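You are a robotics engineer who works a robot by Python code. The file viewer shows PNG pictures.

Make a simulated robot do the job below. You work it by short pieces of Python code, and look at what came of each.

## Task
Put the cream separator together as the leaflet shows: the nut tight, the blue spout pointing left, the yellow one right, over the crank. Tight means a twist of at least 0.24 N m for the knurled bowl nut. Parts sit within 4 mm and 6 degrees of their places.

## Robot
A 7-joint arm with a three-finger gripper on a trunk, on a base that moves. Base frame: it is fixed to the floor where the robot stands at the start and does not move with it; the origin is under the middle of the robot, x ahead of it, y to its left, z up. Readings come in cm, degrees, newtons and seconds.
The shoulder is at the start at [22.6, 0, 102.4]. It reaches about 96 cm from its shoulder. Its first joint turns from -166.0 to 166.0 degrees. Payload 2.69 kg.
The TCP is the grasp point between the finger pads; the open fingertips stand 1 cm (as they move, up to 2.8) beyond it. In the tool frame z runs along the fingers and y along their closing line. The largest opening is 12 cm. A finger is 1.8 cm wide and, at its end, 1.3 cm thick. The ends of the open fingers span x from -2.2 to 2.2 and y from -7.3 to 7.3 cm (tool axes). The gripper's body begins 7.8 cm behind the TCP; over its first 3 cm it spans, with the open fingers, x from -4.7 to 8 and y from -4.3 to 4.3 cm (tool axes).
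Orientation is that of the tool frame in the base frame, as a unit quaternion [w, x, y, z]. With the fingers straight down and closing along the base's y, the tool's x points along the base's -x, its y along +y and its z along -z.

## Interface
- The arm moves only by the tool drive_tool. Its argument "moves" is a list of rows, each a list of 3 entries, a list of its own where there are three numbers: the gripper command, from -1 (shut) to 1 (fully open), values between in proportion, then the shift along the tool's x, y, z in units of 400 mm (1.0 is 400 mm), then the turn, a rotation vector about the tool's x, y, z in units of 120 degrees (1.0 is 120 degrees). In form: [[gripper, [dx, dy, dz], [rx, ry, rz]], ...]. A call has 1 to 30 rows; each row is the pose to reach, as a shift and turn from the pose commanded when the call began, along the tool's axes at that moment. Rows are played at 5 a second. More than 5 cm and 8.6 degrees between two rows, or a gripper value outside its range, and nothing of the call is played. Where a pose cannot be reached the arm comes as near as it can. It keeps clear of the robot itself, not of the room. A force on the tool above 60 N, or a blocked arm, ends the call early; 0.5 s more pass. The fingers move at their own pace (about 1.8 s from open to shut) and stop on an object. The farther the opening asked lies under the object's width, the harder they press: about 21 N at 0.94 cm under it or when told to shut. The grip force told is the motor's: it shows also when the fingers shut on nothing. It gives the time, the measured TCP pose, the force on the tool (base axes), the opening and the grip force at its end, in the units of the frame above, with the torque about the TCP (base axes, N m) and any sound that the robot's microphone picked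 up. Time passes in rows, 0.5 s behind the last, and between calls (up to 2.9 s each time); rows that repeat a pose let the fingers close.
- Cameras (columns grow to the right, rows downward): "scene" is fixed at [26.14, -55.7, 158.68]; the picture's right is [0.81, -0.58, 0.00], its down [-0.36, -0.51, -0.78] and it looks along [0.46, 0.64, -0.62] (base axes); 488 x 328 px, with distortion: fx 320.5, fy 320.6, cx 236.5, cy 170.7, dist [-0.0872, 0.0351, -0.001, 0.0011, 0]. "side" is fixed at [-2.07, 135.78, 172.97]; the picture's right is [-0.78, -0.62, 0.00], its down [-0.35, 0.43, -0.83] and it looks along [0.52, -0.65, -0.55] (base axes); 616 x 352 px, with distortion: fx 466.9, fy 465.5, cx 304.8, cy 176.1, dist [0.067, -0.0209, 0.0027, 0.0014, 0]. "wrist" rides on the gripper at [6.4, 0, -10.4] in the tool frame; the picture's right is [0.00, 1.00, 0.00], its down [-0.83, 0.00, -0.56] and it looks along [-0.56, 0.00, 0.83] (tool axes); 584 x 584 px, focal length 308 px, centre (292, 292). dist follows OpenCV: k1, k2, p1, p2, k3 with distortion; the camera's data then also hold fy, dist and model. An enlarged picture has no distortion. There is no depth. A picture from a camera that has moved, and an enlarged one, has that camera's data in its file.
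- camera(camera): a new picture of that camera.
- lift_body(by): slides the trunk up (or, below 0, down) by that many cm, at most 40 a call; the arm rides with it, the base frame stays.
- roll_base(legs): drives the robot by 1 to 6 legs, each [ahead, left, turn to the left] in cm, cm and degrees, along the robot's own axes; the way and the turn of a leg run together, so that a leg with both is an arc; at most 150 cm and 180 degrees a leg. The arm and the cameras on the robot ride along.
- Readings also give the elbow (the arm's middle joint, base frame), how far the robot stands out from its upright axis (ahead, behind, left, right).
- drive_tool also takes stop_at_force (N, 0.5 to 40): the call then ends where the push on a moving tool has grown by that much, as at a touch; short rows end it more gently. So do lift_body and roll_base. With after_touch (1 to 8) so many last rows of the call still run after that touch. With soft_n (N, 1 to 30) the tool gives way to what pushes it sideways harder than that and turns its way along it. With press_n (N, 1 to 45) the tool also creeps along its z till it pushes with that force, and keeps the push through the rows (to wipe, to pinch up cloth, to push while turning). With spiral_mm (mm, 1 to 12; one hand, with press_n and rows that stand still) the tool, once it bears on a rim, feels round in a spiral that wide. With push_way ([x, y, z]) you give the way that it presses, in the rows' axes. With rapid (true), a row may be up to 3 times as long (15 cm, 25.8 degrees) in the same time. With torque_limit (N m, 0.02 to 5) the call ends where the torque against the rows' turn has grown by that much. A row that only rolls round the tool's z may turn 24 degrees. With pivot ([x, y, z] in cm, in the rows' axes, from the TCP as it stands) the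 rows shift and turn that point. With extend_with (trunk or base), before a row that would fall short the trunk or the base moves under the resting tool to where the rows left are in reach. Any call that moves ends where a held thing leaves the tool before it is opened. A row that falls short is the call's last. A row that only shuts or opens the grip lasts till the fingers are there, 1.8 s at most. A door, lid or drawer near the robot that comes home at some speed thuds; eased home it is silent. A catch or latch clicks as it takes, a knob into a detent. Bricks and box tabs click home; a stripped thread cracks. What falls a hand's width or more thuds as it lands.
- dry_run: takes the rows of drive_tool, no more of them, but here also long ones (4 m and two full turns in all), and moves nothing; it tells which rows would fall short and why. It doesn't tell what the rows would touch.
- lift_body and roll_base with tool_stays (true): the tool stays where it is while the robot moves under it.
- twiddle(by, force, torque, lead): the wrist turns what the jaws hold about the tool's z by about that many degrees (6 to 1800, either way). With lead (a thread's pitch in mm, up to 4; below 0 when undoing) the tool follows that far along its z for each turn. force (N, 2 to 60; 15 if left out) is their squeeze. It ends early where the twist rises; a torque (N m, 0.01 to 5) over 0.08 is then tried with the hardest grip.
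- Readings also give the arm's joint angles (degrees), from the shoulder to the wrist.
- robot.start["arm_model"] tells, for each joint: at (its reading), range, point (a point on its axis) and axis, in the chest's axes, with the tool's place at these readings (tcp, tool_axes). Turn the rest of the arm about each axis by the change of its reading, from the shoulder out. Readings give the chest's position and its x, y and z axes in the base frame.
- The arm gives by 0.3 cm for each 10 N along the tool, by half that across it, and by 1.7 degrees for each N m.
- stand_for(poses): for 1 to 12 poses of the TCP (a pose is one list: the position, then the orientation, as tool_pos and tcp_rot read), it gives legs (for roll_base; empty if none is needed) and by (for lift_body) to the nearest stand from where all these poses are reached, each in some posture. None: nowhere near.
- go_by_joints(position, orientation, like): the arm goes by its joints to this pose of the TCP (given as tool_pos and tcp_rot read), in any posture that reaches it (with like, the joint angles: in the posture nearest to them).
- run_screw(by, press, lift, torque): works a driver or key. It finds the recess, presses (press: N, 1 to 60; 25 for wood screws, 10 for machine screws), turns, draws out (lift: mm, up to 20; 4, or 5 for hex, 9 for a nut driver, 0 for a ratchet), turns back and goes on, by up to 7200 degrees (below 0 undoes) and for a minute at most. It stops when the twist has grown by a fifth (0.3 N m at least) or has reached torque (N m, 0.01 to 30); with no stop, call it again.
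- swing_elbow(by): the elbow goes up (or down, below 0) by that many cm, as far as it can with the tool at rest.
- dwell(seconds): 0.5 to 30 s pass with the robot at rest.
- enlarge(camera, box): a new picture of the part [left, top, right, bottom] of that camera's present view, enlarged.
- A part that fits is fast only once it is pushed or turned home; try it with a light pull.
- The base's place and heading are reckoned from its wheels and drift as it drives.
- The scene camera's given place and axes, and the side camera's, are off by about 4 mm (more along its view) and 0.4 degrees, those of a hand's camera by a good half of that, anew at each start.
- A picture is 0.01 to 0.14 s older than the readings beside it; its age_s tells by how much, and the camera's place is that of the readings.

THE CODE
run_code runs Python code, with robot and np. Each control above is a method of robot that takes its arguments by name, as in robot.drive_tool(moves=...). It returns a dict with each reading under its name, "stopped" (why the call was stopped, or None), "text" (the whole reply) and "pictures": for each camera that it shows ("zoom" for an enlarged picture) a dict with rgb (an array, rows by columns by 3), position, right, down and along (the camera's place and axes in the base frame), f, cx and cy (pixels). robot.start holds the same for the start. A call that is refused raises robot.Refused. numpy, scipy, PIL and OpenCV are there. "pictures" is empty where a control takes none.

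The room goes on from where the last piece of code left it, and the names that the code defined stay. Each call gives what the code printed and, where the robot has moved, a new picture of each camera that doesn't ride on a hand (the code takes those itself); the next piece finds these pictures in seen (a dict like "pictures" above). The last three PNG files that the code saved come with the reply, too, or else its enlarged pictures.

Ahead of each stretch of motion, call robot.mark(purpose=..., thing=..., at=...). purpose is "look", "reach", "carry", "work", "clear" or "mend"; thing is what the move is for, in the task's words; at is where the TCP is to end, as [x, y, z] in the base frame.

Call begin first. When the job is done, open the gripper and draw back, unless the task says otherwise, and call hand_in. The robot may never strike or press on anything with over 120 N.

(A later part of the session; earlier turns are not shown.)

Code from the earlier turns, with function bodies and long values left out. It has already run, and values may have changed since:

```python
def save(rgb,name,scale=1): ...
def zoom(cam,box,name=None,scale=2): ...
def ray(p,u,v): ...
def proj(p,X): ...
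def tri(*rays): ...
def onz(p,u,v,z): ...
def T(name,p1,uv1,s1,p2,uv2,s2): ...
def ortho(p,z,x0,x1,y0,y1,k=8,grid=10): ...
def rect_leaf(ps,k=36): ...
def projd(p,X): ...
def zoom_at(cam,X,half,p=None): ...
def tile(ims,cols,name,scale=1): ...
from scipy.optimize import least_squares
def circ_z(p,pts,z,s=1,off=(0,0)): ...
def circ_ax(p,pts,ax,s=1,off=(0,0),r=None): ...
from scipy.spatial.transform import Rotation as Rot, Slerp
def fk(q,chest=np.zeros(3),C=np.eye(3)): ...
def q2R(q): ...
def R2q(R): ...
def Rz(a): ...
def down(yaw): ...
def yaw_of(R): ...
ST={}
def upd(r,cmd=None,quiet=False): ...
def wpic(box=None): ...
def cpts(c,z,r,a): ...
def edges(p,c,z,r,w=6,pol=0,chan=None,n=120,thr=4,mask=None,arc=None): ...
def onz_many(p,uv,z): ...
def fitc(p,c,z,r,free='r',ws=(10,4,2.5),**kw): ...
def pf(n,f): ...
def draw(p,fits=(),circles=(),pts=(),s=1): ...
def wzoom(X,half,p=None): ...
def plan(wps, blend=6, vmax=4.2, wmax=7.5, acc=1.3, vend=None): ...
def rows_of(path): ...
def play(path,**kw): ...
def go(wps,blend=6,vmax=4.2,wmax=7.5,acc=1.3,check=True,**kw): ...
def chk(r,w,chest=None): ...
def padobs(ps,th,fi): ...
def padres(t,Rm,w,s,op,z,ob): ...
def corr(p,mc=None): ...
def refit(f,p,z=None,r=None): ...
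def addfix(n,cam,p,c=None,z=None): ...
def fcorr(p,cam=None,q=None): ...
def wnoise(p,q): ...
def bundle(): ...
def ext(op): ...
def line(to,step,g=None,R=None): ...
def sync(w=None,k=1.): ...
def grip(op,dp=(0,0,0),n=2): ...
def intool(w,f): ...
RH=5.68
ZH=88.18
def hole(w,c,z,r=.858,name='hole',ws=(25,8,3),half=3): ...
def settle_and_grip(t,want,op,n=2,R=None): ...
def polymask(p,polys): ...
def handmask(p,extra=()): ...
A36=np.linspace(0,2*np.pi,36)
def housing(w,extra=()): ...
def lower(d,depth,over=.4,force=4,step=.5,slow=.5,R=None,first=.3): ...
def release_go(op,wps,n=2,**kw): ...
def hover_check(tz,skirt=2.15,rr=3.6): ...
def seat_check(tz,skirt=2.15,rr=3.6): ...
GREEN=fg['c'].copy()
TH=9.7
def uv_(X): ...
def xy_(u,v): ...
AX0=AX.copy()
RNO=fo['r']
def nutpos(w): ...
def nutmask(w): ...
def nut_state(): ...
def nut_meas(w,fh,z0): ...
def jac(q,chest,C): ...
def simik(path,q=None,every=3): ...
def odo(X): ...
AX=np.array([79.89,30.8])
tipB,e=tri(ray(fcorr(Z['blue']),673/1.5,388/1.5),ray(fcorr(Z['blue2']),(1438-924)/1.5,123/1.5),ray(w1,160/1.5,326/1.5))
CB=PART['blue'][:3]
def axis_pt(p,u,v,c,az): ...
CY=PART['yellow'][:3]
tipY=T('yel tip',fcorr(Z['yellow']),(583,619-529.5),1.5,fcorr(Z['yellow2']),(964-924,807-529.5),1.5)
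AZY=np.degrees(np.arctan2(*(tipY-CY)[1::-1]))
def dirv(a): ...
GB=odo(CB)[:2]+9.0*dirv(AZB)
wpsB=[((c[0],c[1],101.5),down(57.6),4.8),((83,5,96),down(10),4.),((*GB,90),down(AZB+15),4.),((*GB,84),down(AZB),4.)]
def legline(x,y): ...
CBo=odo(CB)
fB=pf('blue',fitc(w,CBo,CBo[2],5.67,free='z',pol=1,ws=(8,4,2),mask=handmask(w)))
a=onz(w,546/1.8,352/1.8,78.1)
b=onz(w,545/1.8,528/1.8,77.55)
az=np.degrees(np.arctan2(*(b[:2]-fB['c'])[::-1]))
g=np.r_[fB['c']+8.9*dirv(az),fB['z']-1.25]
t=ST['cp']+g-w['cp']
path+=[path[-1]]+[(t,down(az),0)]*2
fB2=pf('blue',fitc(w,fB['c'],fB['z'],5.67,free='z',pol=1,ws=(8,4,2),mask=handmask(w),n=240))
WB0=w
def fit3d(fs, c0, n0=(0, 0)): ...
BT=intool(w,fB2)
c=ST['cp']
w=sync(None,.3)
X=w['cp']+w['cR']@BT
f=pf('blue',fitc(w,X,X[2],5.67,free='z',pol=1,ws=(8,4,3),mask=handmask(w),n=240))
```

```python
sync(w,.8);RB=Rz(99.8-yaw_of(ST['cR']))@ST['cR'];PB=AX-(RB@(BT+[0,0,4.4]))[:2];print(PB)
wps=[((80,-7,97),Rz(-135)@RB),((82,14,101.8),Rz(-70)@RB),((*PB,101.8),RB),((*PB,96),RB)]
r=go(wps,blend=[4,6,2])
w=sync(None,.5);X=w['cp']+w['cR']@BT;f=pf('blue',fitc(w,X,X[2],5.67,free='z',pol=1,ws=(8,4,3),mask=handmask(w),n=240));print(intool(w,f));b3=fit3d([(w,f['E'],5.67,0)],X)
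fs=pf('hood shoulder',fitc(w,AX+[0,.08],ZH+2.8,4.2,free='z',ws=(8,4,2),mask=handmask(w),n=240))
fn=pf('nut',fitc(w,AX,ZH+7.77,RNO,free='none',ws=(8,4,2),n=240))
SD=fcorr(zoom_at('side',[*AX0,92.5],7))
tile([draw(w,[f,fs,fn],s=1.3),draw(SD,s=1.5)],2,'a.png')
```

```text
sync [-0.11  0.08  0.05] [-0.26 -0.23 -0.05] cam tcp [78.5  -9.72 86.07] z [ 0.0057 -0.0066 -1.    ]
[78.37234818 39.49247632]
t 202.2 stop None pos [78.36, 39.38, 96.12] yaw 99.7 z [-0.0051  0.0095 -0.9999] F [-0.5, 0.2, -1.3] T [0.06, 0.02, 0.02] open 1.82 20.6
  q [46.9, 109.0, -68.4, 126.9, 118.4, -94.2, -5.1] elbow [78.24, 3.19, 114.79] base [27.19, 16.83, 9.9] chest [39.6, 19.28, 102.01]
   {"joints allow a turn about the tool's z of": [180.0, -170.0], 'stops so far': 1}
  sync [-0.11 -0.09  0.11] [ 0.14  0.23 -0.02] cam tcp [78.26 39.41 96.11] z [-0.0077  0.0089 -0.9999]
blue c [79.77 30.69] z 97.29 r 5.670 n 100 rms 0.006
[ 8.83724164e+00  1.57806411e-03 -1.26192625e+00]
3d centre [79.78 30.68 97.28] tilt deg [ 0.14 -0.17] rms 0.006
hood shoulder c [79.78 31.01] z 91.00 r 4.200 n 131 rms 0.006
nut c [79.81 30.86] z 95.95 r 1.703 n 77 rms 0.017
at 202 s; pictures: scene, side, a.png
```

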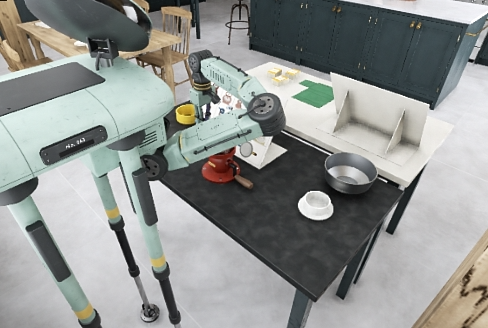

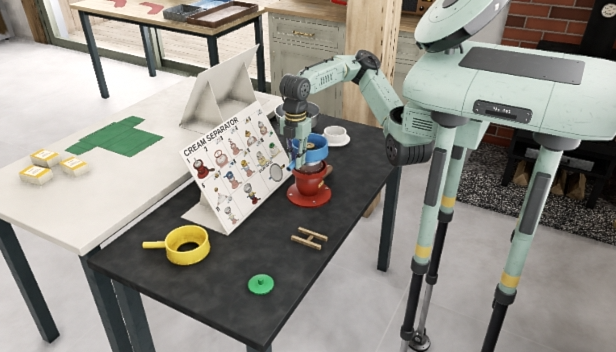

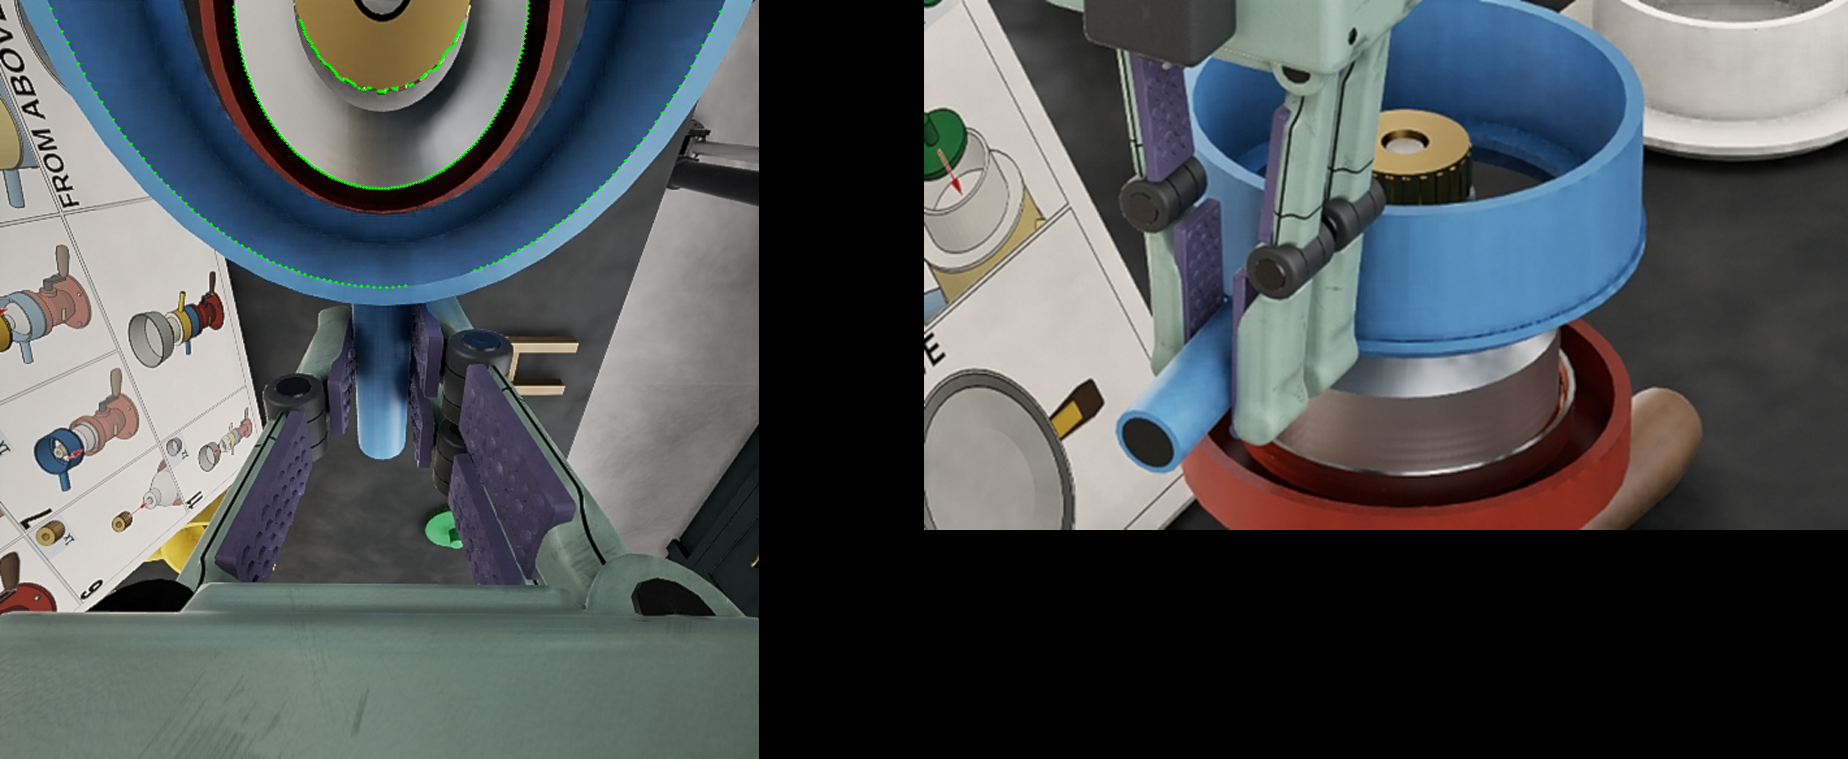

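```python
fh=pf('housing',fitc(w,fs['c']-[0,.08],ZH,RH,free='z',chan=[1,0,0],pol=1,ws=(3,2,2),n=240,mask=handmask(w)));d=fh['c']-f['c'];print(d,f['z']-fh['z'])
assert np.linalg.norm(d-[.03,.23])<.12
r=lower(d,f['z']-fh['z']-4.1,over=.5,force=3,slow=.9,R=RB)
w=sync(None,0);X=w['cp']+w['cR']@BT;f=pf('blue',fitc(w,X,X[2],5.67,free='z',pol=1,ws=(8,4,3),mask=handmask(w),n=240));print(intool(w,f));b3=fit3d([(w,f['E'],5.67,0)],X)
fs=pf('hood shoulder',fitc(w,AX+[0,.08],ZH+2.8,4.2,free='z',ws=(8,4,2),mask=handmask(w),n=240))
SD=fcorr(zoom_at('side',[*AX0,91],6))
tile([draw(w,[f,fs],s=1.3),draw(SD,s=1.5)],2,'a.png')
```

```text
housing c [79.8  30.82] z 88.19 r 5.680 n 132 rms 0.008
[0.02439829 0.1375748 ] 9.095911239415813
t 206.1 stop stopped in row 17: the force on the tool changed by as much as was asked; the commanded pose now lies on the row's line, as far along as the tool got pos [78.4, 39.5, 90.97] yaw 99.7 z [-0.0033  0.0054 -1.    ] F [0.1, 0.4, 0.8] T [-0.04, -0.08, -0.01] open 1.82 20.8
  q [46.2, 106.1, -75.2, 130.5, 111.9, -90.1, -3.4] elbow [79.02, 3.54, 113.3] base [27.19, 16.83, 9.9] chest [39.75, 19.23, 102.22]
   {"joints allow a turn about the tool's z of": [180.0, -170.0], 'stops so far': 1, 'stopped in row 17': "the force on the tool changed by as much as was asked; the commanded pose now lies on the row's line, as far along as the tool got"}
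  sync [-0.04 -0.04  0.07] [-0.12  0.07  0.12] cam tcp [78.36 39.46 91.04] z [-0.0046  0.0033 -1.    ]
blue c [79.86 30.73] z 92.26 r 5.670 n 100 rms 0.007
[ 8.85103558e+00  1.54581733e-03 -1.25702345e+00]
3d centre [79.86 30.76 92.27] tilt deg [0.02 0.82] rms 0.006
hood shoulder c [79.82 30.88] z 90.95 r 4.200 n 112 rms 0.006
at 206 s; pictures: scene, side, a.png
```

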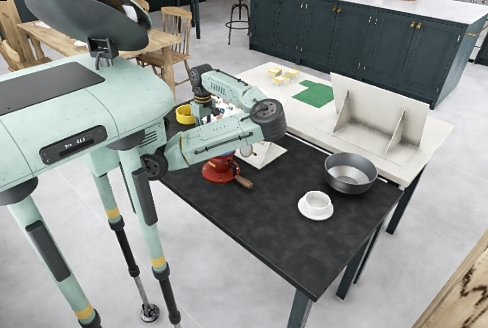

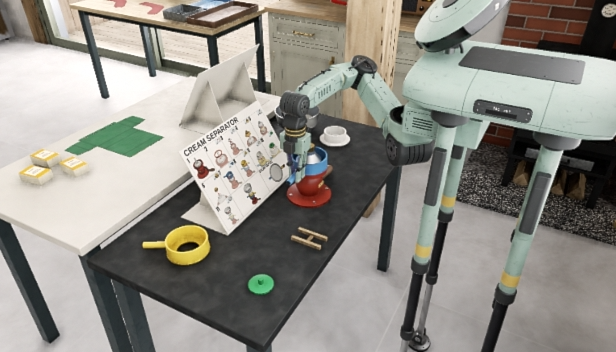

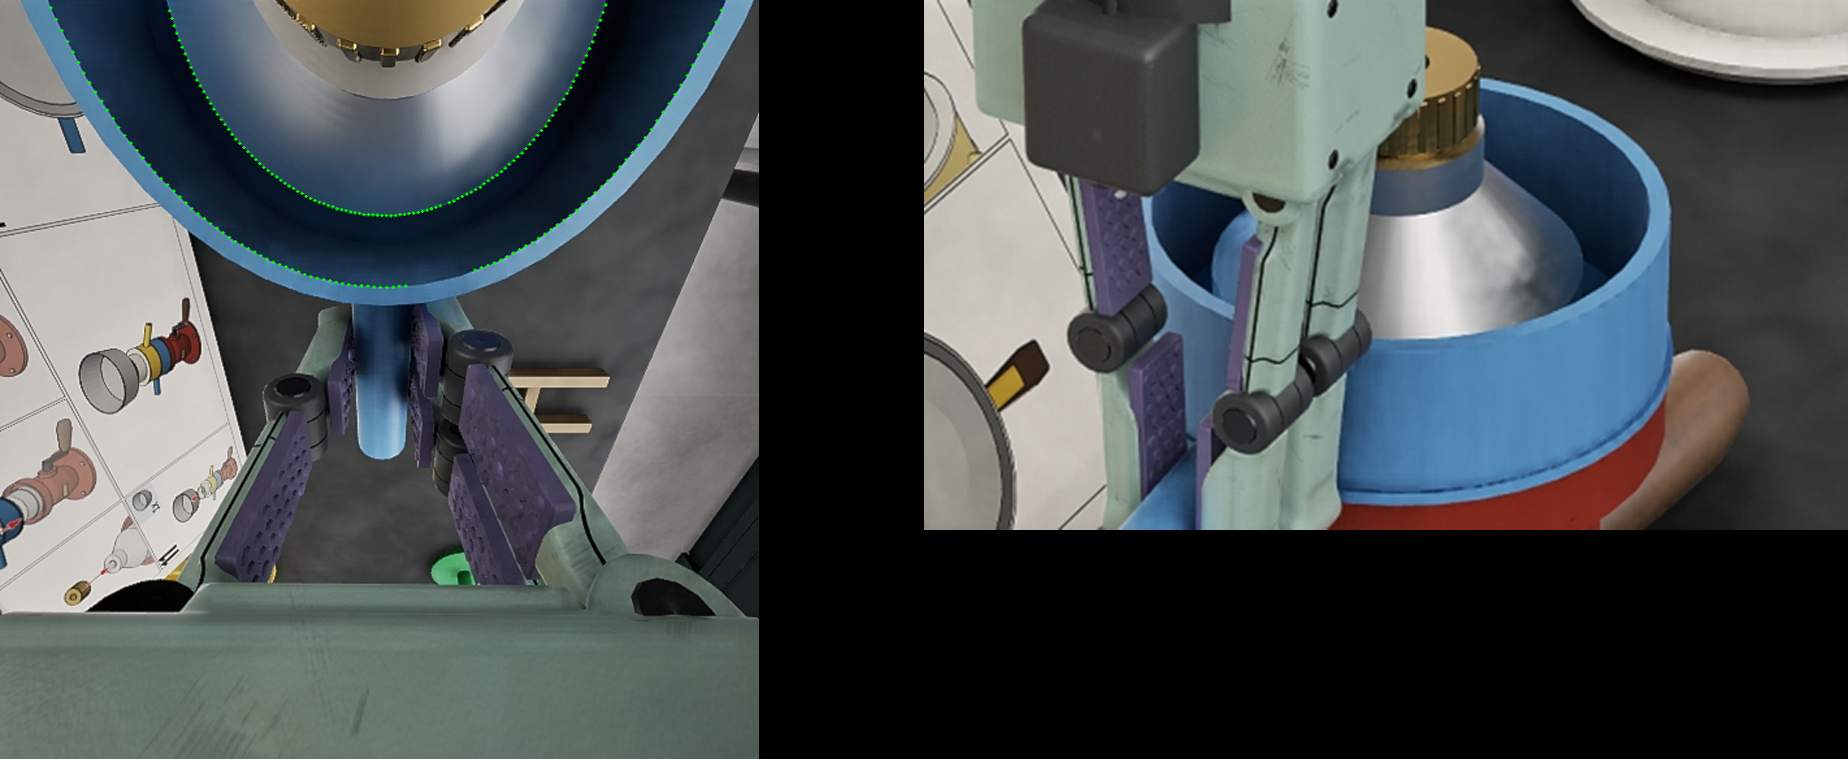

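```python
DL=.35
def odo(X): X=np.array(X,float);X[:2]=Rz(DL)[:2,:2]@(X[:2]-AX0)+AX;return X
robot.mark(purpose='clear',thing='blue spout',at=list(ST['p']))
r=grip(3.4,n=1);w=sync(None,.6)
f=pf('blue',fitc(w,f['c'],f['z'],5.67,free='z',pol=1,ws=(8,4,3),mask=handmask(w),n=240));b3=fit3d([(w,f['E'],5.67,0)],X)
fs=pf('hood shoulder',fitc(w,AX+[0,.08],ZH+2.8,4.2,free='z',ws=(8,4,2),mask=handmask(w),n=240))
CYo=odo(CY);azY=AZY+DL;GY=CYo[:2]-5.87*dirv(azY)
robot.mark(purpose='reach',thing='yellow spout',at=[*GY,81.2])
c=ST['cp']
r=go([((c[0],c[1],97.5),down(100),3.4),((*GY,94),down(azY+90),3.),((*GY,85),down(azY+90),3.)],blend=[2.8,5])
w=sync(None,.5)
fY=pf('yellow',fitc(w,CYo,CYo[2],5.67,free='z',pol=1,ws=(10,4,2),mask=handmask(w),n=240))
save(draw(w,[fY],pts=[odo(tipY),[*GY,81]],s=1.8),'a.png')
tile([zoom_at('scene',[*AX0,91],8)['rgb'],zoom_at('side',[*AX0,91],8)['rgb']],2,'b.png',1.4)
```

```text
t 206.8 stop None pos [78.4, 39.5, 90.97] yaw 99.7 z [-0.0033  0.0054 -1.    ] F [0.4, 0.1, 0.2] T [-0.01, -0.03, -0.02] open 3.36 0.1
  q [46.2, 106.1, -75.2, 130.5, 111.9, -90.1, -3.4] elbow [79.02, 3.54, 113.3] base [27.19, 16.83, 9.9] chest [39.75, 19.23, 102.22]
   {'mean force': [-0.07, 0.0, -0.22], "joints allow a turn about the tool's z of": [180.0, -170.0], 'stops so far': 1}
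  sync [-0.04 -0.04  0.06] [-0.12  0.07  0.12] cam tcp [78.36 39.46 91.03] z [-0.0046  0.0033 -1.    ]
blue c [79.86 30.73] z 92.25 r 5.670 n 100 rms 0.007
3d centre [79.86 30.77 92.26] tilt deg [-0.13  1.14] rms 0.007
hood shoulder c [79.82 30.88] z 90.94 r 4.200 n 113 rms 0.006
t 210.0 stop None pos [84.89, 73.15, 85.07] yaw 123.3 z [-2.7e-03 -8.0e-04 -1.0e+00] F [1.0, -0.4, -0.1] T [-0.01, -0.01, 0.04] open 3.06 0.0
  q [-11.4, 99.7, -93.9, 68.9, 100.5, -89.9, -33.4] elbow [81.44, 37.05, 108.06] base [27.19, 16.83, 9.9] chest [39.75, 19.23, 102.2]
   {"joints allow a turn about the tool's z of": [210.0, -130.0], 'stops so far': 1}
  sync [-0.09  0.04  0.09] [ 0.05  0.09 -0.1 ] cam tcp [84.84 73.02 85.09] z [-1.5e-03  9.0e-04 -1.0e+00]
yellow c [89.85 76.17] z 81.00 r 5.670 n 190 rms 0.008
at 210 s; pictures: scene, side, a.png, b.png
```

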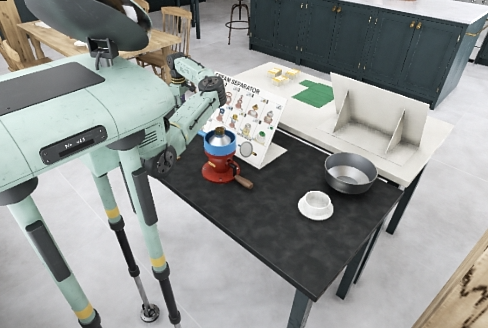

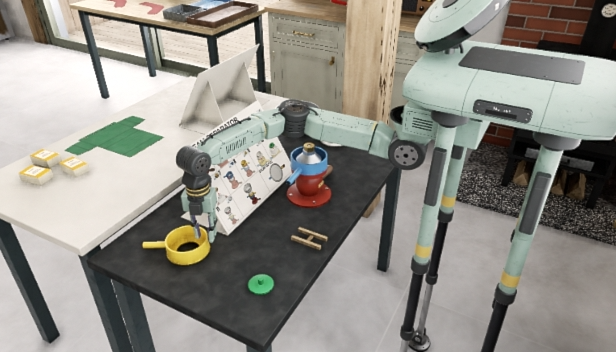

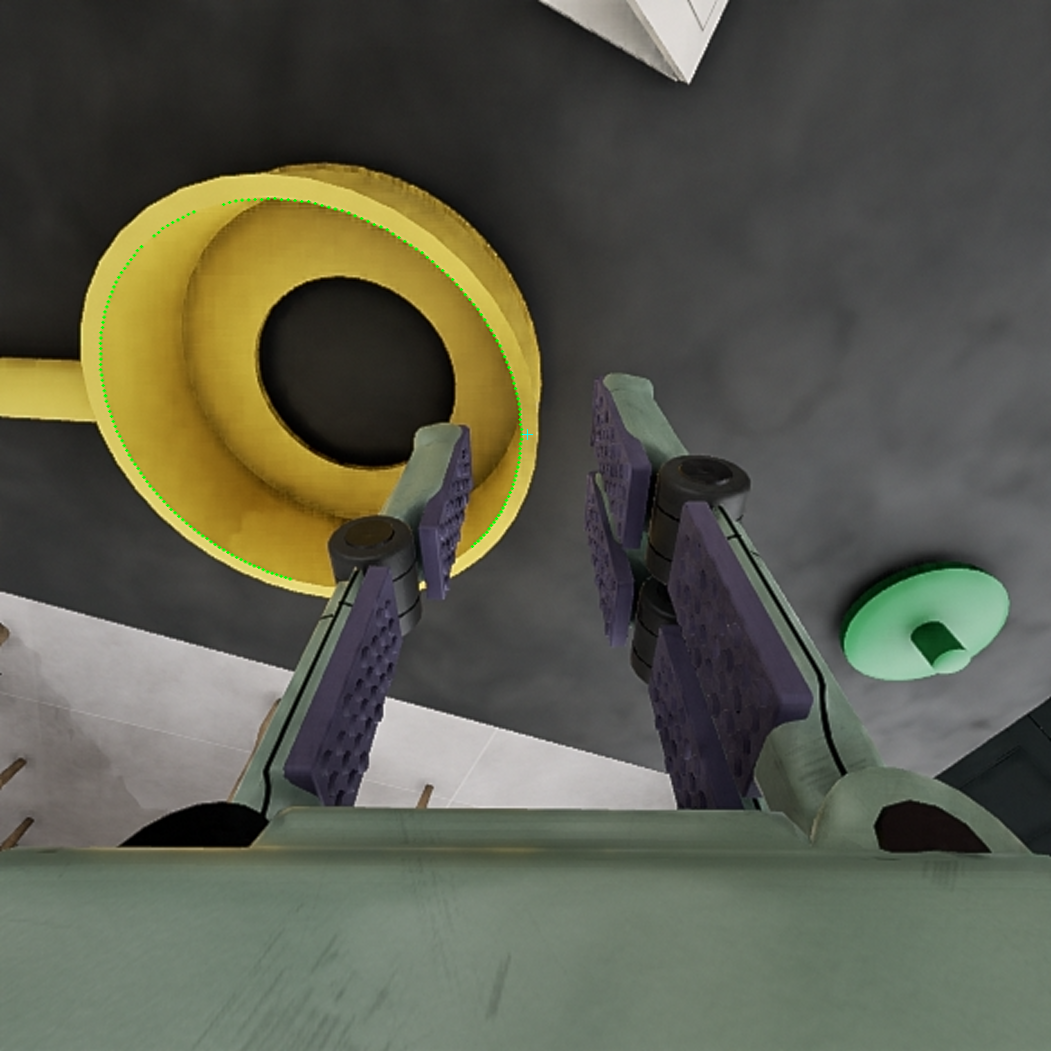

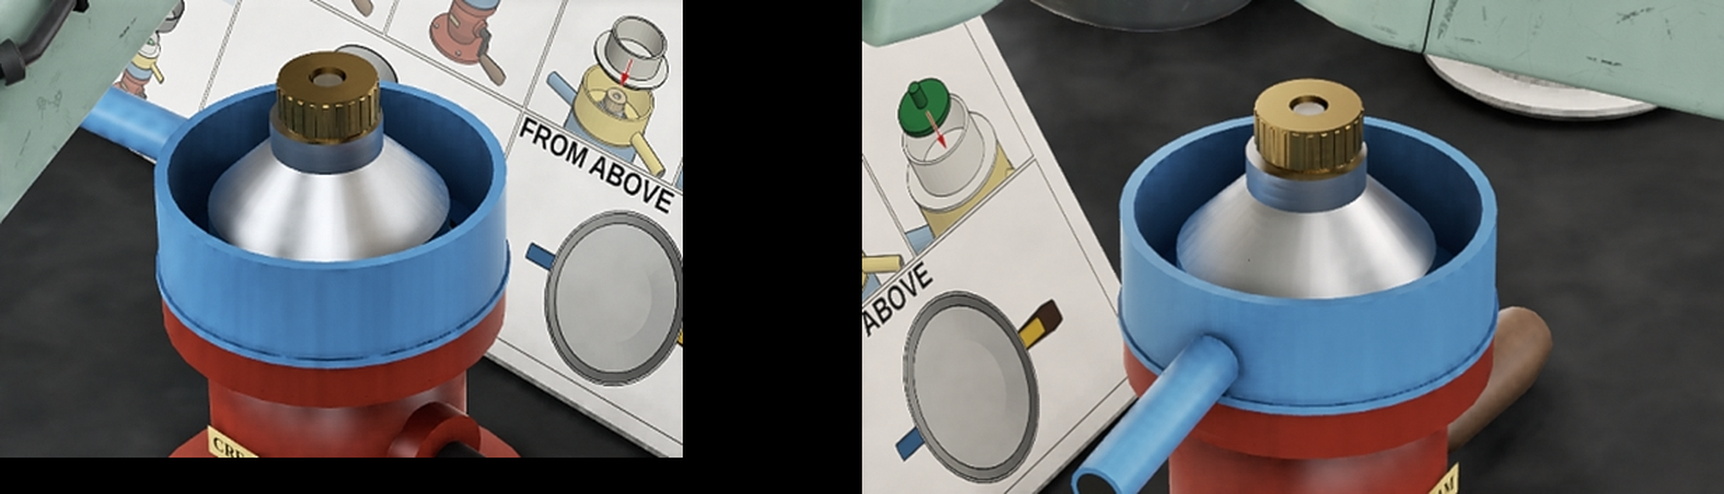

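```python
def fixed_ring(z,rr,c=None,half=8,**kw):
    c=AX0 if c is None else c;fs=[];ims=[]
    for cam in ('scene','side'):
        p=fcorr(zoom_at(cam,[*c,z],half));f=pf(cam,fitc(p,c,z,rr,free='none',ws=(6,3,2),**kw));ims.append(draw(p,[f]))
        if f['n']>30 and f['rms']<.05: fs.append((p,f['E'],rr,0))
    x=fit3d(fs,[*c,z]);print('  rel axis',(x[:2]-AX0).round(2),'over housing %.2f'%(x[2]-88.24),len(fs),'cams');return x,ims
x,_=fixed_ring(92.3,5.67,pol=1);ZBL=x[2]
print('floor',circ_ax(w,[(184,320),(215,228),(230,440),(300,505)],fY['c'],1.8),'hole',circ_ax(w,[(256,350),(338,276),(455,385),(375,469)],fY['c'],1.8))
print('wall',pf('outer',fitc(w,fY['c'],fY['z'],6.1,ws=(3,2),arc=(20,130),mask=handmask(w)))['r']-5.67)
fg=pf('green',fitc(w,odo([*GREEN,0]),76.5,3.53,free='none',chan=[-1,1,0],pol=-1,ws=(8,4,2)));print(odo([*GREEN,0]))
g=np.r_[fY['c']-5.85*dirv(azY),fY['z']+.1];t=ST['cp']+g-w['cp'];R=down(azY+90)
path=plan([(t,R)],vmax=2,acc=.7);path+=[path[-1]]+[(t,R,0)]*2
r=play(path)
w=sync(None,0);f=pf('yellow',fitc(w,fY['c'],fY['z'],5.67,free='z',pol=1,ws=(8,4,2),mask=handmask(w),n=240));YT=intool(w,f);print(YT);fit3d([(w,f['E'],5.67,0)],[*f['c'],f['z']])
tile([draw(w,[f]),zoom_at('side',[*CY[:2],80],7)['rgb']],2,'a.png',1.4)
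```

```text
scene c [80.78 30.48] z 92.30 r 5.670 n 91 rms 0.012
side c [80.78 30.64] z 92.30 r 5.670 n 91 rms 0.009
3d centre [80.84 30.56 92.24] tilt deg [-0.01  0.03] rms 0.009
  rel axis [0.01 0.  ] over housing 4.00 2 cams
floor [76.65  5.8 ] hole [76.85  3.36]
outer c [89.87 76.24] z 81.00 r 6.089 n 89 rms 0.011
wall 0.4187281567748151
green c [63.09 72.7 ] z 76.50 r 3.530 n 111 rms 0.050
[63.29054676 72.52637173  0.        ]
t 212.4 stop None pos [84.87, 72.91, 81.12] yaw 123.4 z [ 0. -0. -1.] F [-0.1, -0.9, 0.4] T [0.02, 0.04, 0.01] open 0.42 19.5
  q [-11.2, 96.9, -96.1, 69.8, 98.6, -86.7, -33.2] elbow [81.47, 36.77, 106.27] base [27.19, 16.83, 9.9] chest [39.54, 19.14, 102.28]
   {'mean force': [0.29, 0.19, 0.05], "joints allow a turn about the tool's z of": [210.0, -130.0], 'stops so far': 1}
  sync [0.12 0.13 0.06] [-0.01  0.03  0.15] cam tcp [85.12 73.07 81.12] z [-5.e-04 -1.e-04 -1.e+00]
yellow c [90.   76.27] z 80.96 r 5.670 n 116 rms 0.008
[ 0.00713329 -5.83663193  0.15939529]
3d centre [89.99 76.27 80.97] tilt deg [-0.02  0.11] rms 0.008
at 212 s; pictures: scene, side, a.png
```

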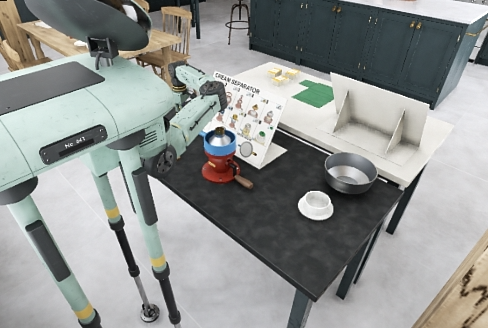

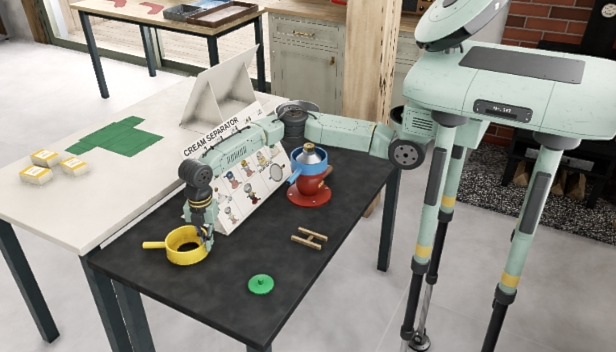

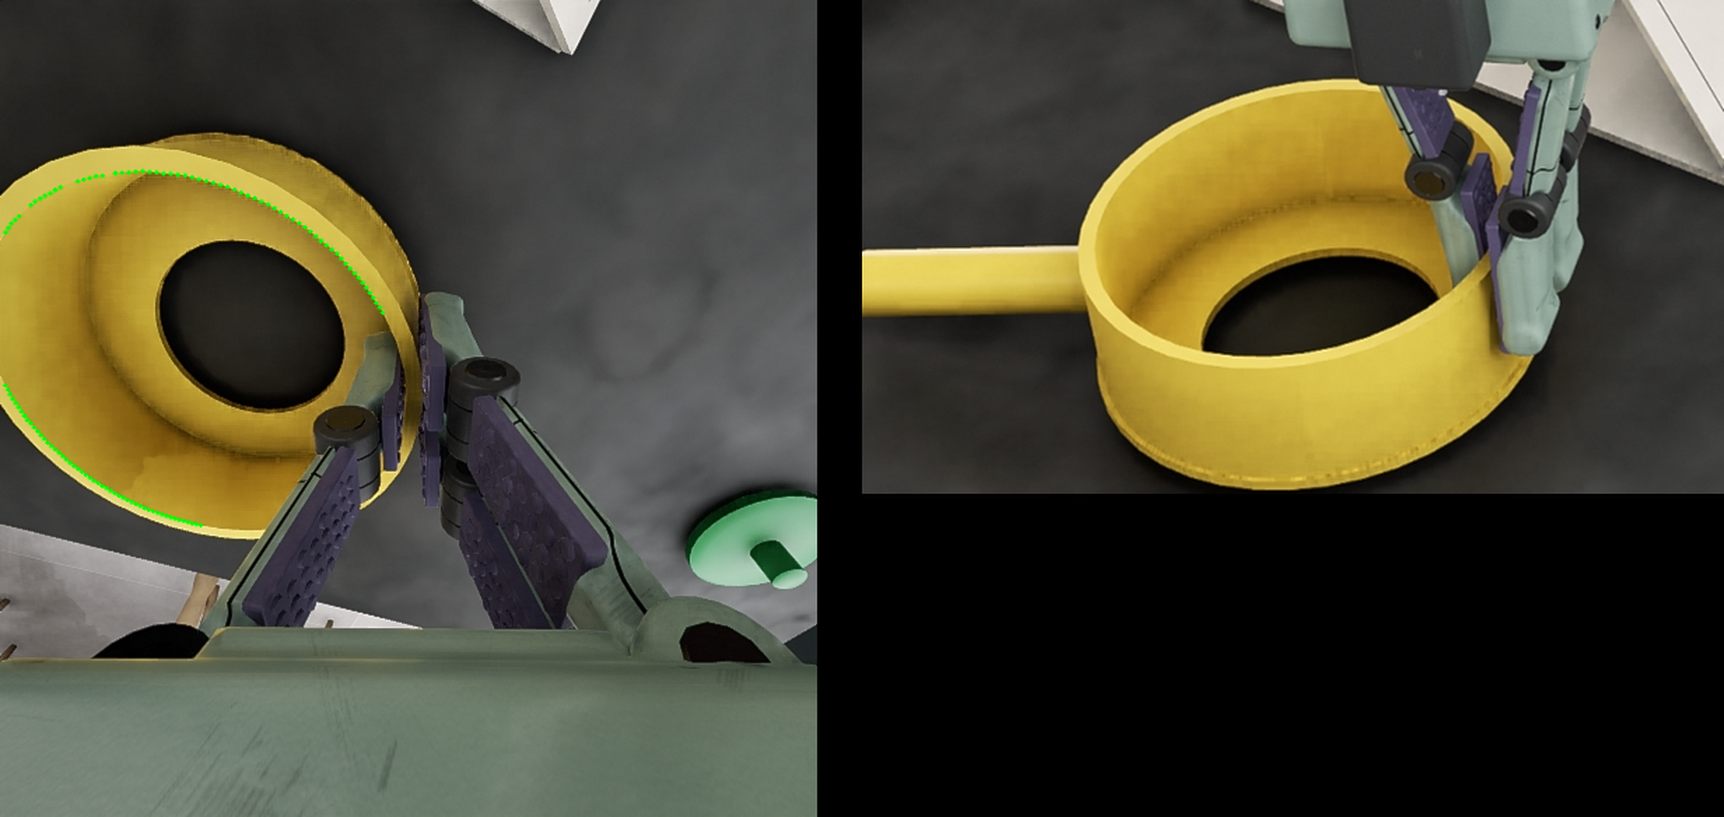

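```python
def uvo(X):
    X=np.atleast_2d(np.array(X,float)).copy();X[:,:2]=(X[:,:2]-AX)@Rz(TH+DL)[:2,:2];return X
def leaf_dist(X):
    U=uvo(X);a=np.array([12,75.9]);b=np.array([26.8,102.5]);t=np.clip((U[:,[0,2]]-a)@(b-a)/((b-a)@(b-a)),0,1)
    d=np.linalg.norm(U[:,[0,2]]-(a+t[:,None]*(b-a)),axis=1);dv=np.maximum(0,np.maximum(U[:,1]-31.6,-10.3-U[:,1]));return np.hypot(d,dv)
def stack_dist(X,rr,top):
    U=uvo(X);return np.hypot(np.maximum(0,np.hypot(U[:,0],U[:,1])-rr),np.maximum(0,U[:,2]-top))
HAND=np.array([[x,y,z] for x in (-4.7,4) for y in (-4.3,4.3) for z in (-7.8,-15)]+[[9.3,y,-11] for y in (-1.8,1.8)]+[[x,y,2.8] for x in (-2.2,2.2) for y in (-2.5,2.5)])
def clear(path,obj,rr,top,skip=0):
    L=[leaf_dist(p+np.r_[obj,HAND]@R.T).min() for p,R,g in path];S_=[stack_dist(p+np.r_[obj,HAND]@R.T,rr,top).min() for p,R,g in path]
    print('leaflet',np.round(L,1));print('stack',np.round(S_,1))
objY=np.r_[cpts([0,-5.84],5.25,6.2,A36),[[x,y,4.6] for x in (-.9,.9) for y in (-13,-16,-19.6)]]
yawY=yaw_of(ST['cR'])+(-79.9-azY);RY=down(yawY);PY=AX-(RY@YT)[:2];c=ST['cp'];print(yawY,PY)
wpsY=[((c[0]-1.5,c[1],92),down(118)),((76,58,103),down(55)),((*PY,103),RY),((*PY,99.6),RY)]
path=plan(wpsY,blend=[5,6,1.5]);clear(path,objY,1.8,96);simik(path);print(robot.dry_run(moves=rows_of(path))['text'])
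```

```text
10.099999999999994 [78.87347171 36.54743363]
leaflet [ 3.7  5.1  5.   3.8  2.5  1.6  1.5  0.2  1.   0.5  2.6  4.9  7.3  9.9
 12.2 13.6 14.3 15.  15.4 14.5 14.1]
stack [32.6 32.4 32.3 31.2 30.1 29.  27.9 26.8 24.7 22.1 19.6 17.  13.9 10.3
  6.6  3.1  1.8  2.2  4.2  2.8  2.3]
0 [85. 73. 82.] yaw 123 [-11.  98. -96.  70.  99. -87. -33.] elbow [ 81.  37. 107.]
3 [83. 72. 91.] yaw 116 [-10. 105. -91.  72. 104. -93. -24.] elbow [ 81.  36. 111.]
6 [81. 68. 96.] yaw 95 [ -3. 110. -88.  82. 110. -95.   1.] elbow [ 81.  32. 115.]
9 [78. 62. 99.] yaw 73 [  6. 116. -84.  93. 117. -95.  26.] elbow [ 81.  27. 119.]
12 [ 77.  56. 102.] yaw 52 [ 17. 122. -79. 102. 123. -93.  47.] elbow [ 80.  20. 122.]
15 [ 78.  46. 103.] yaw 31 [ 37. 124. -70. 114. 129. -91.  63.] elbow [ 77.  10. 123.]
18 [ 79.  37. 102.] yaw 10 [ 56. 123. -65. 122. 130. -91.  73.] elbow [ 72.   2. 123.]
20 [ 79.  37. 100.] yaw 10 [ 57. 121. -67. 125. 128. -88.  74.] elbow [ 72.   1. 122.]
every row is in reach
at 212 s; pictures: scene, side
```

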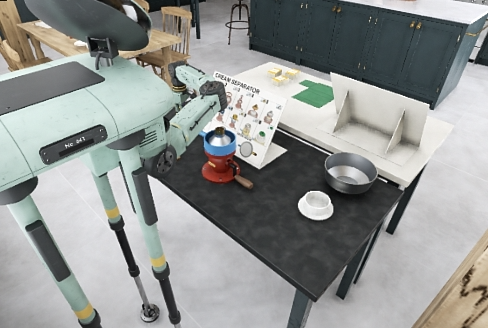

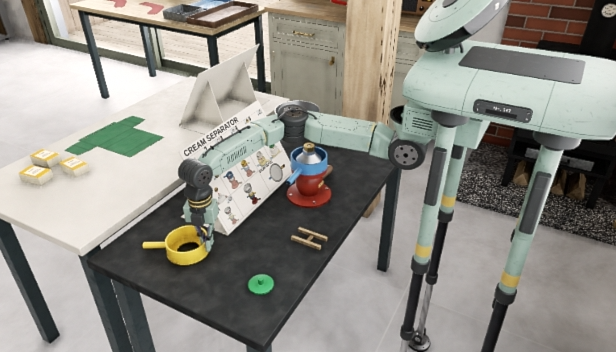

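```python
wpsY=[((c[0]-.5,c[1],86),down(123.3)),((74,69,97),down(100)),((73,54,103),down(48)),((*PY,103),RY),((*PY,99.6),RY)]
path=plan(wpsY,blend=[3,4,5,1.5]);clear(path,objY,1.8,96);simik(path);print(robot.dry_run(moves=rows_of(path))['text'])
```

```text
leaflet [ 3.6  5.   4.5  4.2  5.1  5.9  2.   2.   3.6  5.2  6.9  8.7 10.5 12.5
 14.3 15.2 15.4 15.5 15.4 14.5 14.1]
stack [32.7 32.5 31.4 30.2 29.4 28.6 27.9 26.  23.5 20.8 18.2 15.6 12.8  8.8
  5.3  2.8  1.8  2.3  4.2  2.8  2.3]
0 [85. 73. 82.] yaw 123 [-11.  98. -96.  70.  99. -87. -33.] elbow [ 81.  37. 107.]
3 [80. 71. 90.] yaw 114 [ -9. 105. -91.  78. 105. -92. -18.] elbow [ 81.  35. 111.]
6 [75. 67. 97.] yaw 95 [ -2. 113. -85.  91. 113. -94.  11.] elbow [ 81.  31. 117.]
9 [ 73.  61. 100.] yaw 73 [  7. 118. -81. 100. 119. -93.  33.] elbow [ 81.  26. 120.]
12 [ 74.  55. 102.] yaw 52 [ 18. 123. -76. 108. 125. -92.  52.] elbow [ 79.  20. 122.]
15 [ 76.  46. 103.] yaw 30 [ 38. 124. -68. 117. 130. -91.  65.] elbow [ 77.  10. 124.]
18 [ 79.  37. 102.] yaw 10 [ 56. 122. -64. 122. 130. -92.  73.] elbow [ 72.   1. 123.]
20 [ 79.  37. 100.] yaw 10 [ 57. 121. -67. 125. 127. -89.  74.] elbow [ 73.   1. 122.]
every row is in reach
at 212 s; pictures: scene, side
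```

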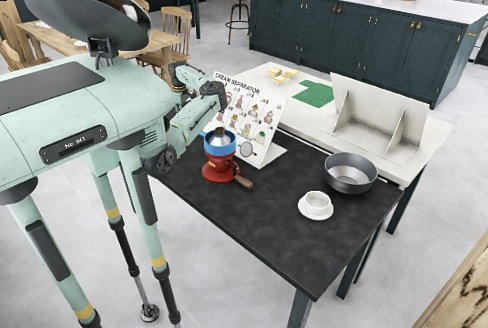

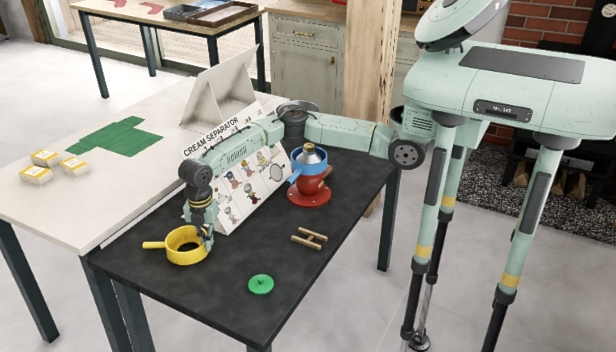

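```python
robot.mark(purpose='carry',thing='yellow spout',at=[*PY,96.9])
r=go([((c[0]-.3,c[1],85),down(123.3)),((c[0]-4,c[1]-1,89),down(121))],blend=2,vmax=3,acc=.9)
def held_ring(T_,rr,name,**kw):
    w=sync(None,.4);X=w['cp']+w['cR']@T_;f=pf(name,fitc(w,X,X[2],rr,free='z',ws=(8,4,3),mask=handmask(w),n=240,**kw));print('  in tool',intool(w,f).round(2));x=fit3d([(w,f['E'],rr,0)],X);return w,f,x
w,f,x=held_ring(YT,5.67,'yellow',pol=1)
wpsY=[((70.5,68,98),down(100)),((70.5,54,103.5),down(48)),((*PY,103.4),RY),((*PY,99.6),RY)]
path=plan(wpsY,blend=[4,5,1.5]);clear(path,objY,1.8,96);simik(path)
save(draw(w,[f]),'a.png')
```

```text
t 214.0 stop None pos [80.96, 71.97, 89.08] yaw 121.2 z [-0.0017  0.001  -1.    ] F [0.1, -0.4, -1.7] T [-0.06, 0.08, 0.02] open 0.42 18.9
  q [-9.5, 103.6, -91.2, 76.6, 103.7, -91.9, -25.3] elbow [81.17, 35.85, 110.43] base [27.19, 16.83, 9.9] chest [39.58, 19.2, 102.17]
   {"joints allow a turn about the tool's z of": [200.0, -140.0], 'stops so far': 1}
  sync [-0.09  0.04 -0.09] [-0.11  0.21  0.27] cam tcp [80.91 71.98 88.91] z [-0.0037 -0.0019 -1.    ]
yellow c [85.96 75.09] z 88.47 r 5.670 n 104 rms 0.019
  in tool [-0.04 -5.94  0.41]
3d centre [85.93 75.04 88.61] tilt deg [1.04 0.62] rms 0.006
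leaflet [ 4.9  5.3  6.7  7.2  4.6  5.   6.3  7.8  9.4 11.  12.7 14.5 16.1 16.6
 16.3 16.1 15.6 14.5 14.1]
stack [30.6 29.9 29.4 29.1 28.2 26.1 23.8 21.2 18.8 16.2 12.3  8.1  4.3  2.9
  2.2  2.7  4.4  2.8  2.3]
0 [80. 72. 90.] yaw 120 [ -9. 104. -91.  78. 104. -92. -22.] elbow [ 81.  36. 111.]
3 [73. 68. 96.] yaw 105 [ -6. 111. -85.  90. 112. -94.   3.] elbow [ 81.  33. 116.]
6 [ 71.  63. 100.] yaw 83 [  2. 118. -81. 100. 119. -93.  28.] elbow [ 80.  28. 119.]
9 [ 71.  58. 102.] yaw 60 [ 13. 123. -77. 107. 125. -92.  48.] elbow [ 79.  23. 122.]
12 [ 73.  50. 103.] yaw 38 [ 30. 126. -69. 115. 130. -91.  64.] elbow [ 77.  14. 124.]
15 [ 78.  39. 103.] yaw 16 [ 52. 123. -64. 121. 131. -93.  72.] elbow [ 73.   3. 123.]
18 [ 79.  37. 100.] yaw 10 [ 57. 120. -67. 125. 127. -89.  74.] elbow [ 73.   1. 122.]
at 214 s; pictures: scene, side, a.png
```

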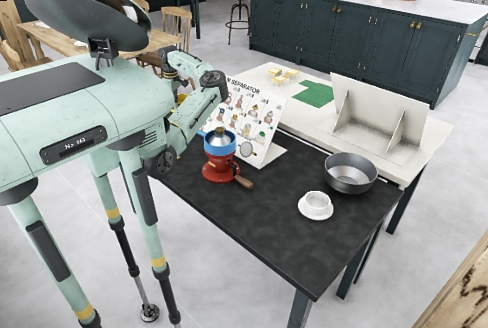

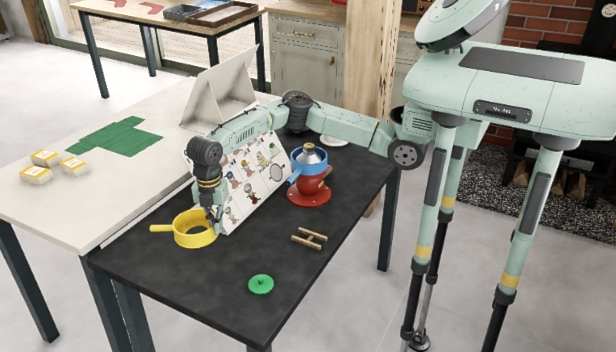

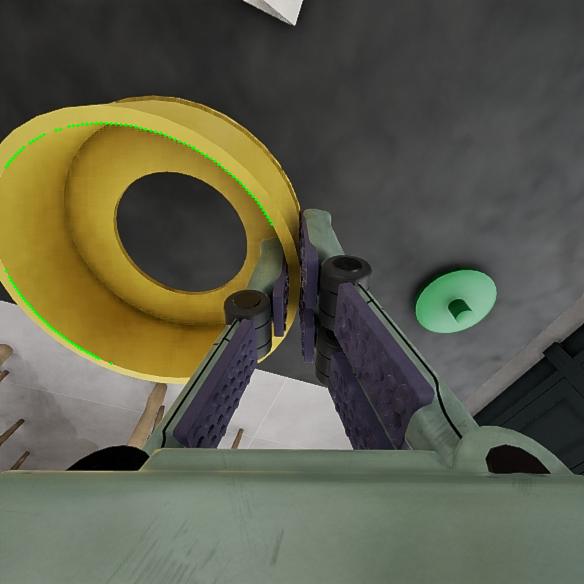

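```python
def level(w,x,yaw):
    n=np.array([x[3],x[4],1.]);n/=np.linalg.norm(n);nt=w['cR'].T@n;ct=w['cR'].T@(x[:3]-w['cp'])
    R=down(yaw);a=R@nt;ax=np.cross(a,[0,0,1]);R=Rot.from_rotvec(ax/np.linalg.norm(ax)*np.arctan2(np.linalg.norm(ax),a[2])).as_matrix()@R
    return R,ct
RY,YT=level(w,x,yawY);PY=AX-(RY@YT)[:2];print(YT,PY)
r=go([((70.5,68,98),down(100)),((70.5,54,103.5),Rz(38)@RY),((*PY,103.4),RY),((*PY,99.4),RY)],blend=[4,5,1.5])
w,f,x=held_ring(YT,5.67,'yellow',pol=1)
tile([draw(w,[f],s=1.3),draw(zoom_at('side',[*AX0,94],8),s=1.5)],2,'a.png')
```

```text
[-0.01430174 -5.88267804  0.27620576] [78.84360002 36.59277713]
t 218.2 stop None pos [78.76, 36.58, 99.5] yaw 10.2 z [ 0.0069 -0.0094 -0.9999] F [0.1, -0.1, -1.6] T [0.11, 0.08, 0.0] open 0.42 18.9
  q [50.8, 109.5, -63.5, 125.7, 121.1, -99.0, 81.4] elbow [76.78, 1.34, 115.59] base [27.19, 16.83, 9.9] chest [39.64, 19.19, 102.35]
   {"joints allow a turn about the tool's z of": [100.0, -260.0], 'stops so far': 1}
  sync [ 0.18  0.08 -0.1 ] [ 0.51 -0.32  0.2 ] cam tcp [79.02 36.67 99.3 ] z [ 0.0087 -0.0078 -0.9999]
yellow c [80.1 30.9] z 99.06 r 5.670 n 116 rms 0.019
  in tool [-0.02 -5.87  0.3 ]
3d centre [80.09 30.88 99.08] tilt deg [-0.27 -0.7 ] rms 0.007
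at 218 s; pictures: scene, side, a.png
```

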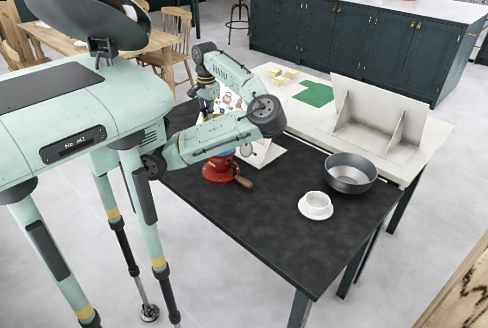

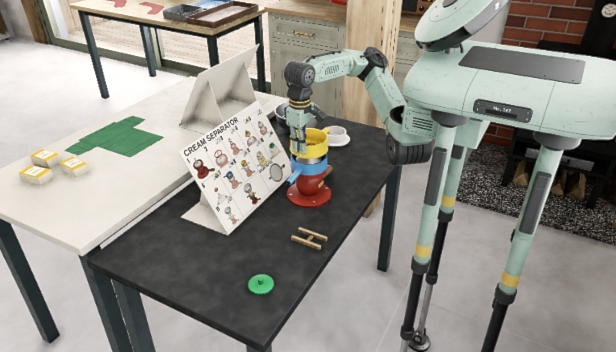

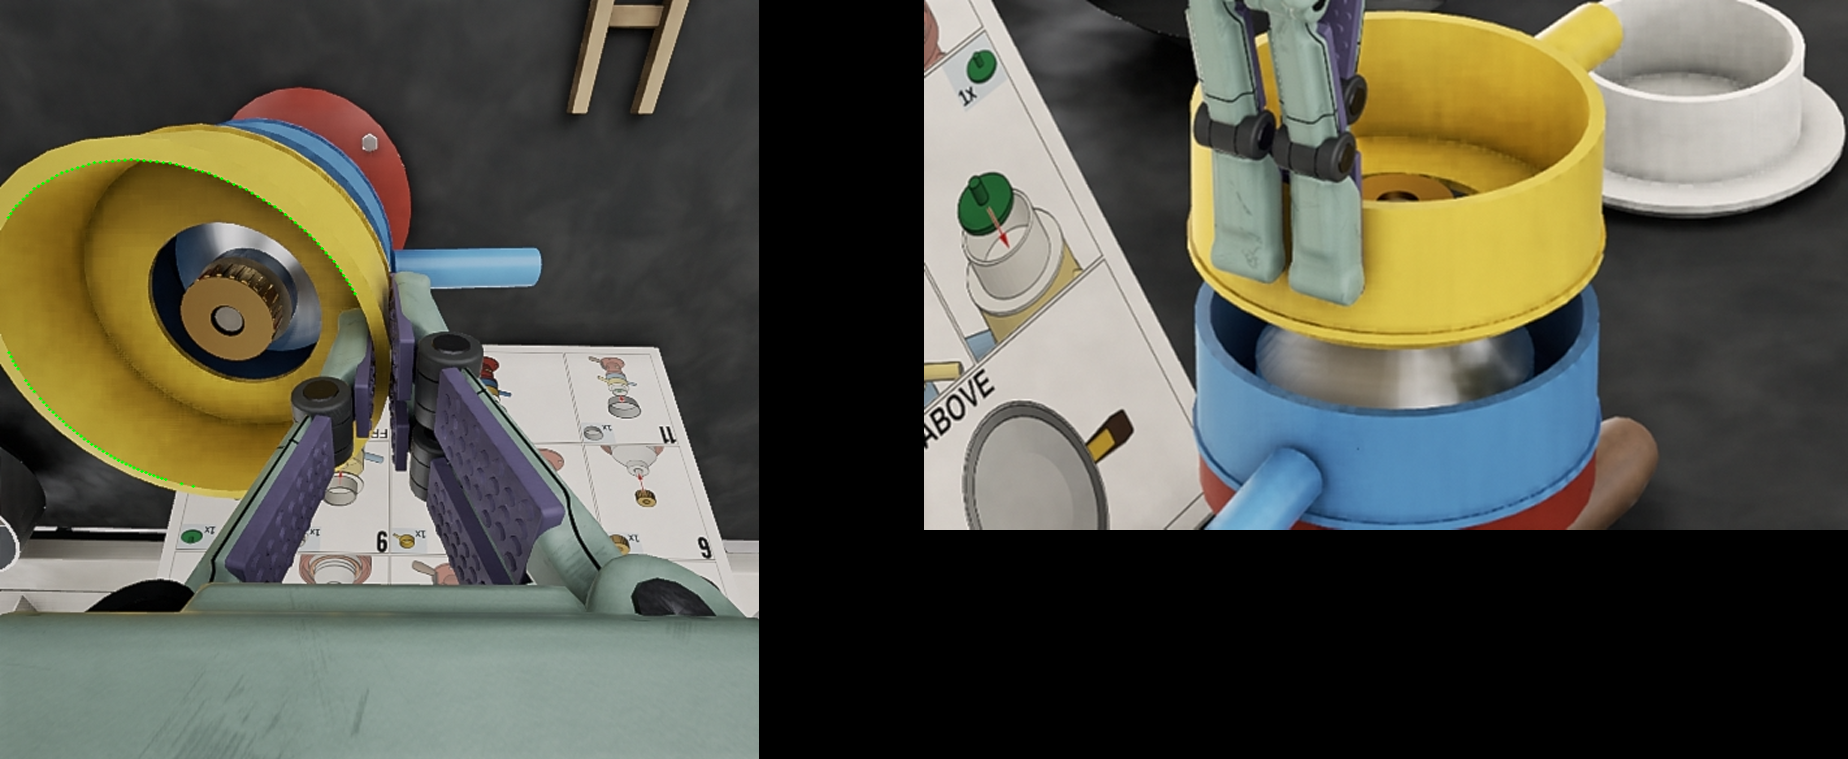

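```python
def nut_axis(w,c):
    p=corr(wzoom([*c[:2],ZH+7.77],3,w));f=pf('nut',fitc(p,c,ZH+7.77,RNO,free='z',chan=[1,0,-.5],pol=-1,ws=(10,5,3)));return f
fn=nut_axis(w,onz(w,227/1.3,318/1.3,ZH+7.77))
n=np.array([x[3],x[4],1.]);print('top off',(fn['c']-x[:2]).round(2),'bottom off',(fn['c']-(x[:3]-5*n)[:2]).round(2),'depth',x[2]-fn['z']-.63)
pS=fcorr(zoom_at('side',[*AX0,97],6));fS=pf('side',fitc(pS,AX0,99.1,5.67,free='none',pol=1,ws=(6,3,2)));print(AX0-fS['c'])
tile([draw(fn['p'],[fn]),draw(pS,[fS])],2,'a.png',1.3)
```

```text
nut c [80.06 30.9 ] z 95.91 r 1.703 n 114 rms 0.005
top off [-0.03  0.02] bottom off [-0.06 -0.04] depth 2.533521162528639
side c [80.92 30.45] z 99.10 r 5.670 n 60 rms 0.022
[-0.09879763  0.10311325]
at 218 s; pictures: a.png
```

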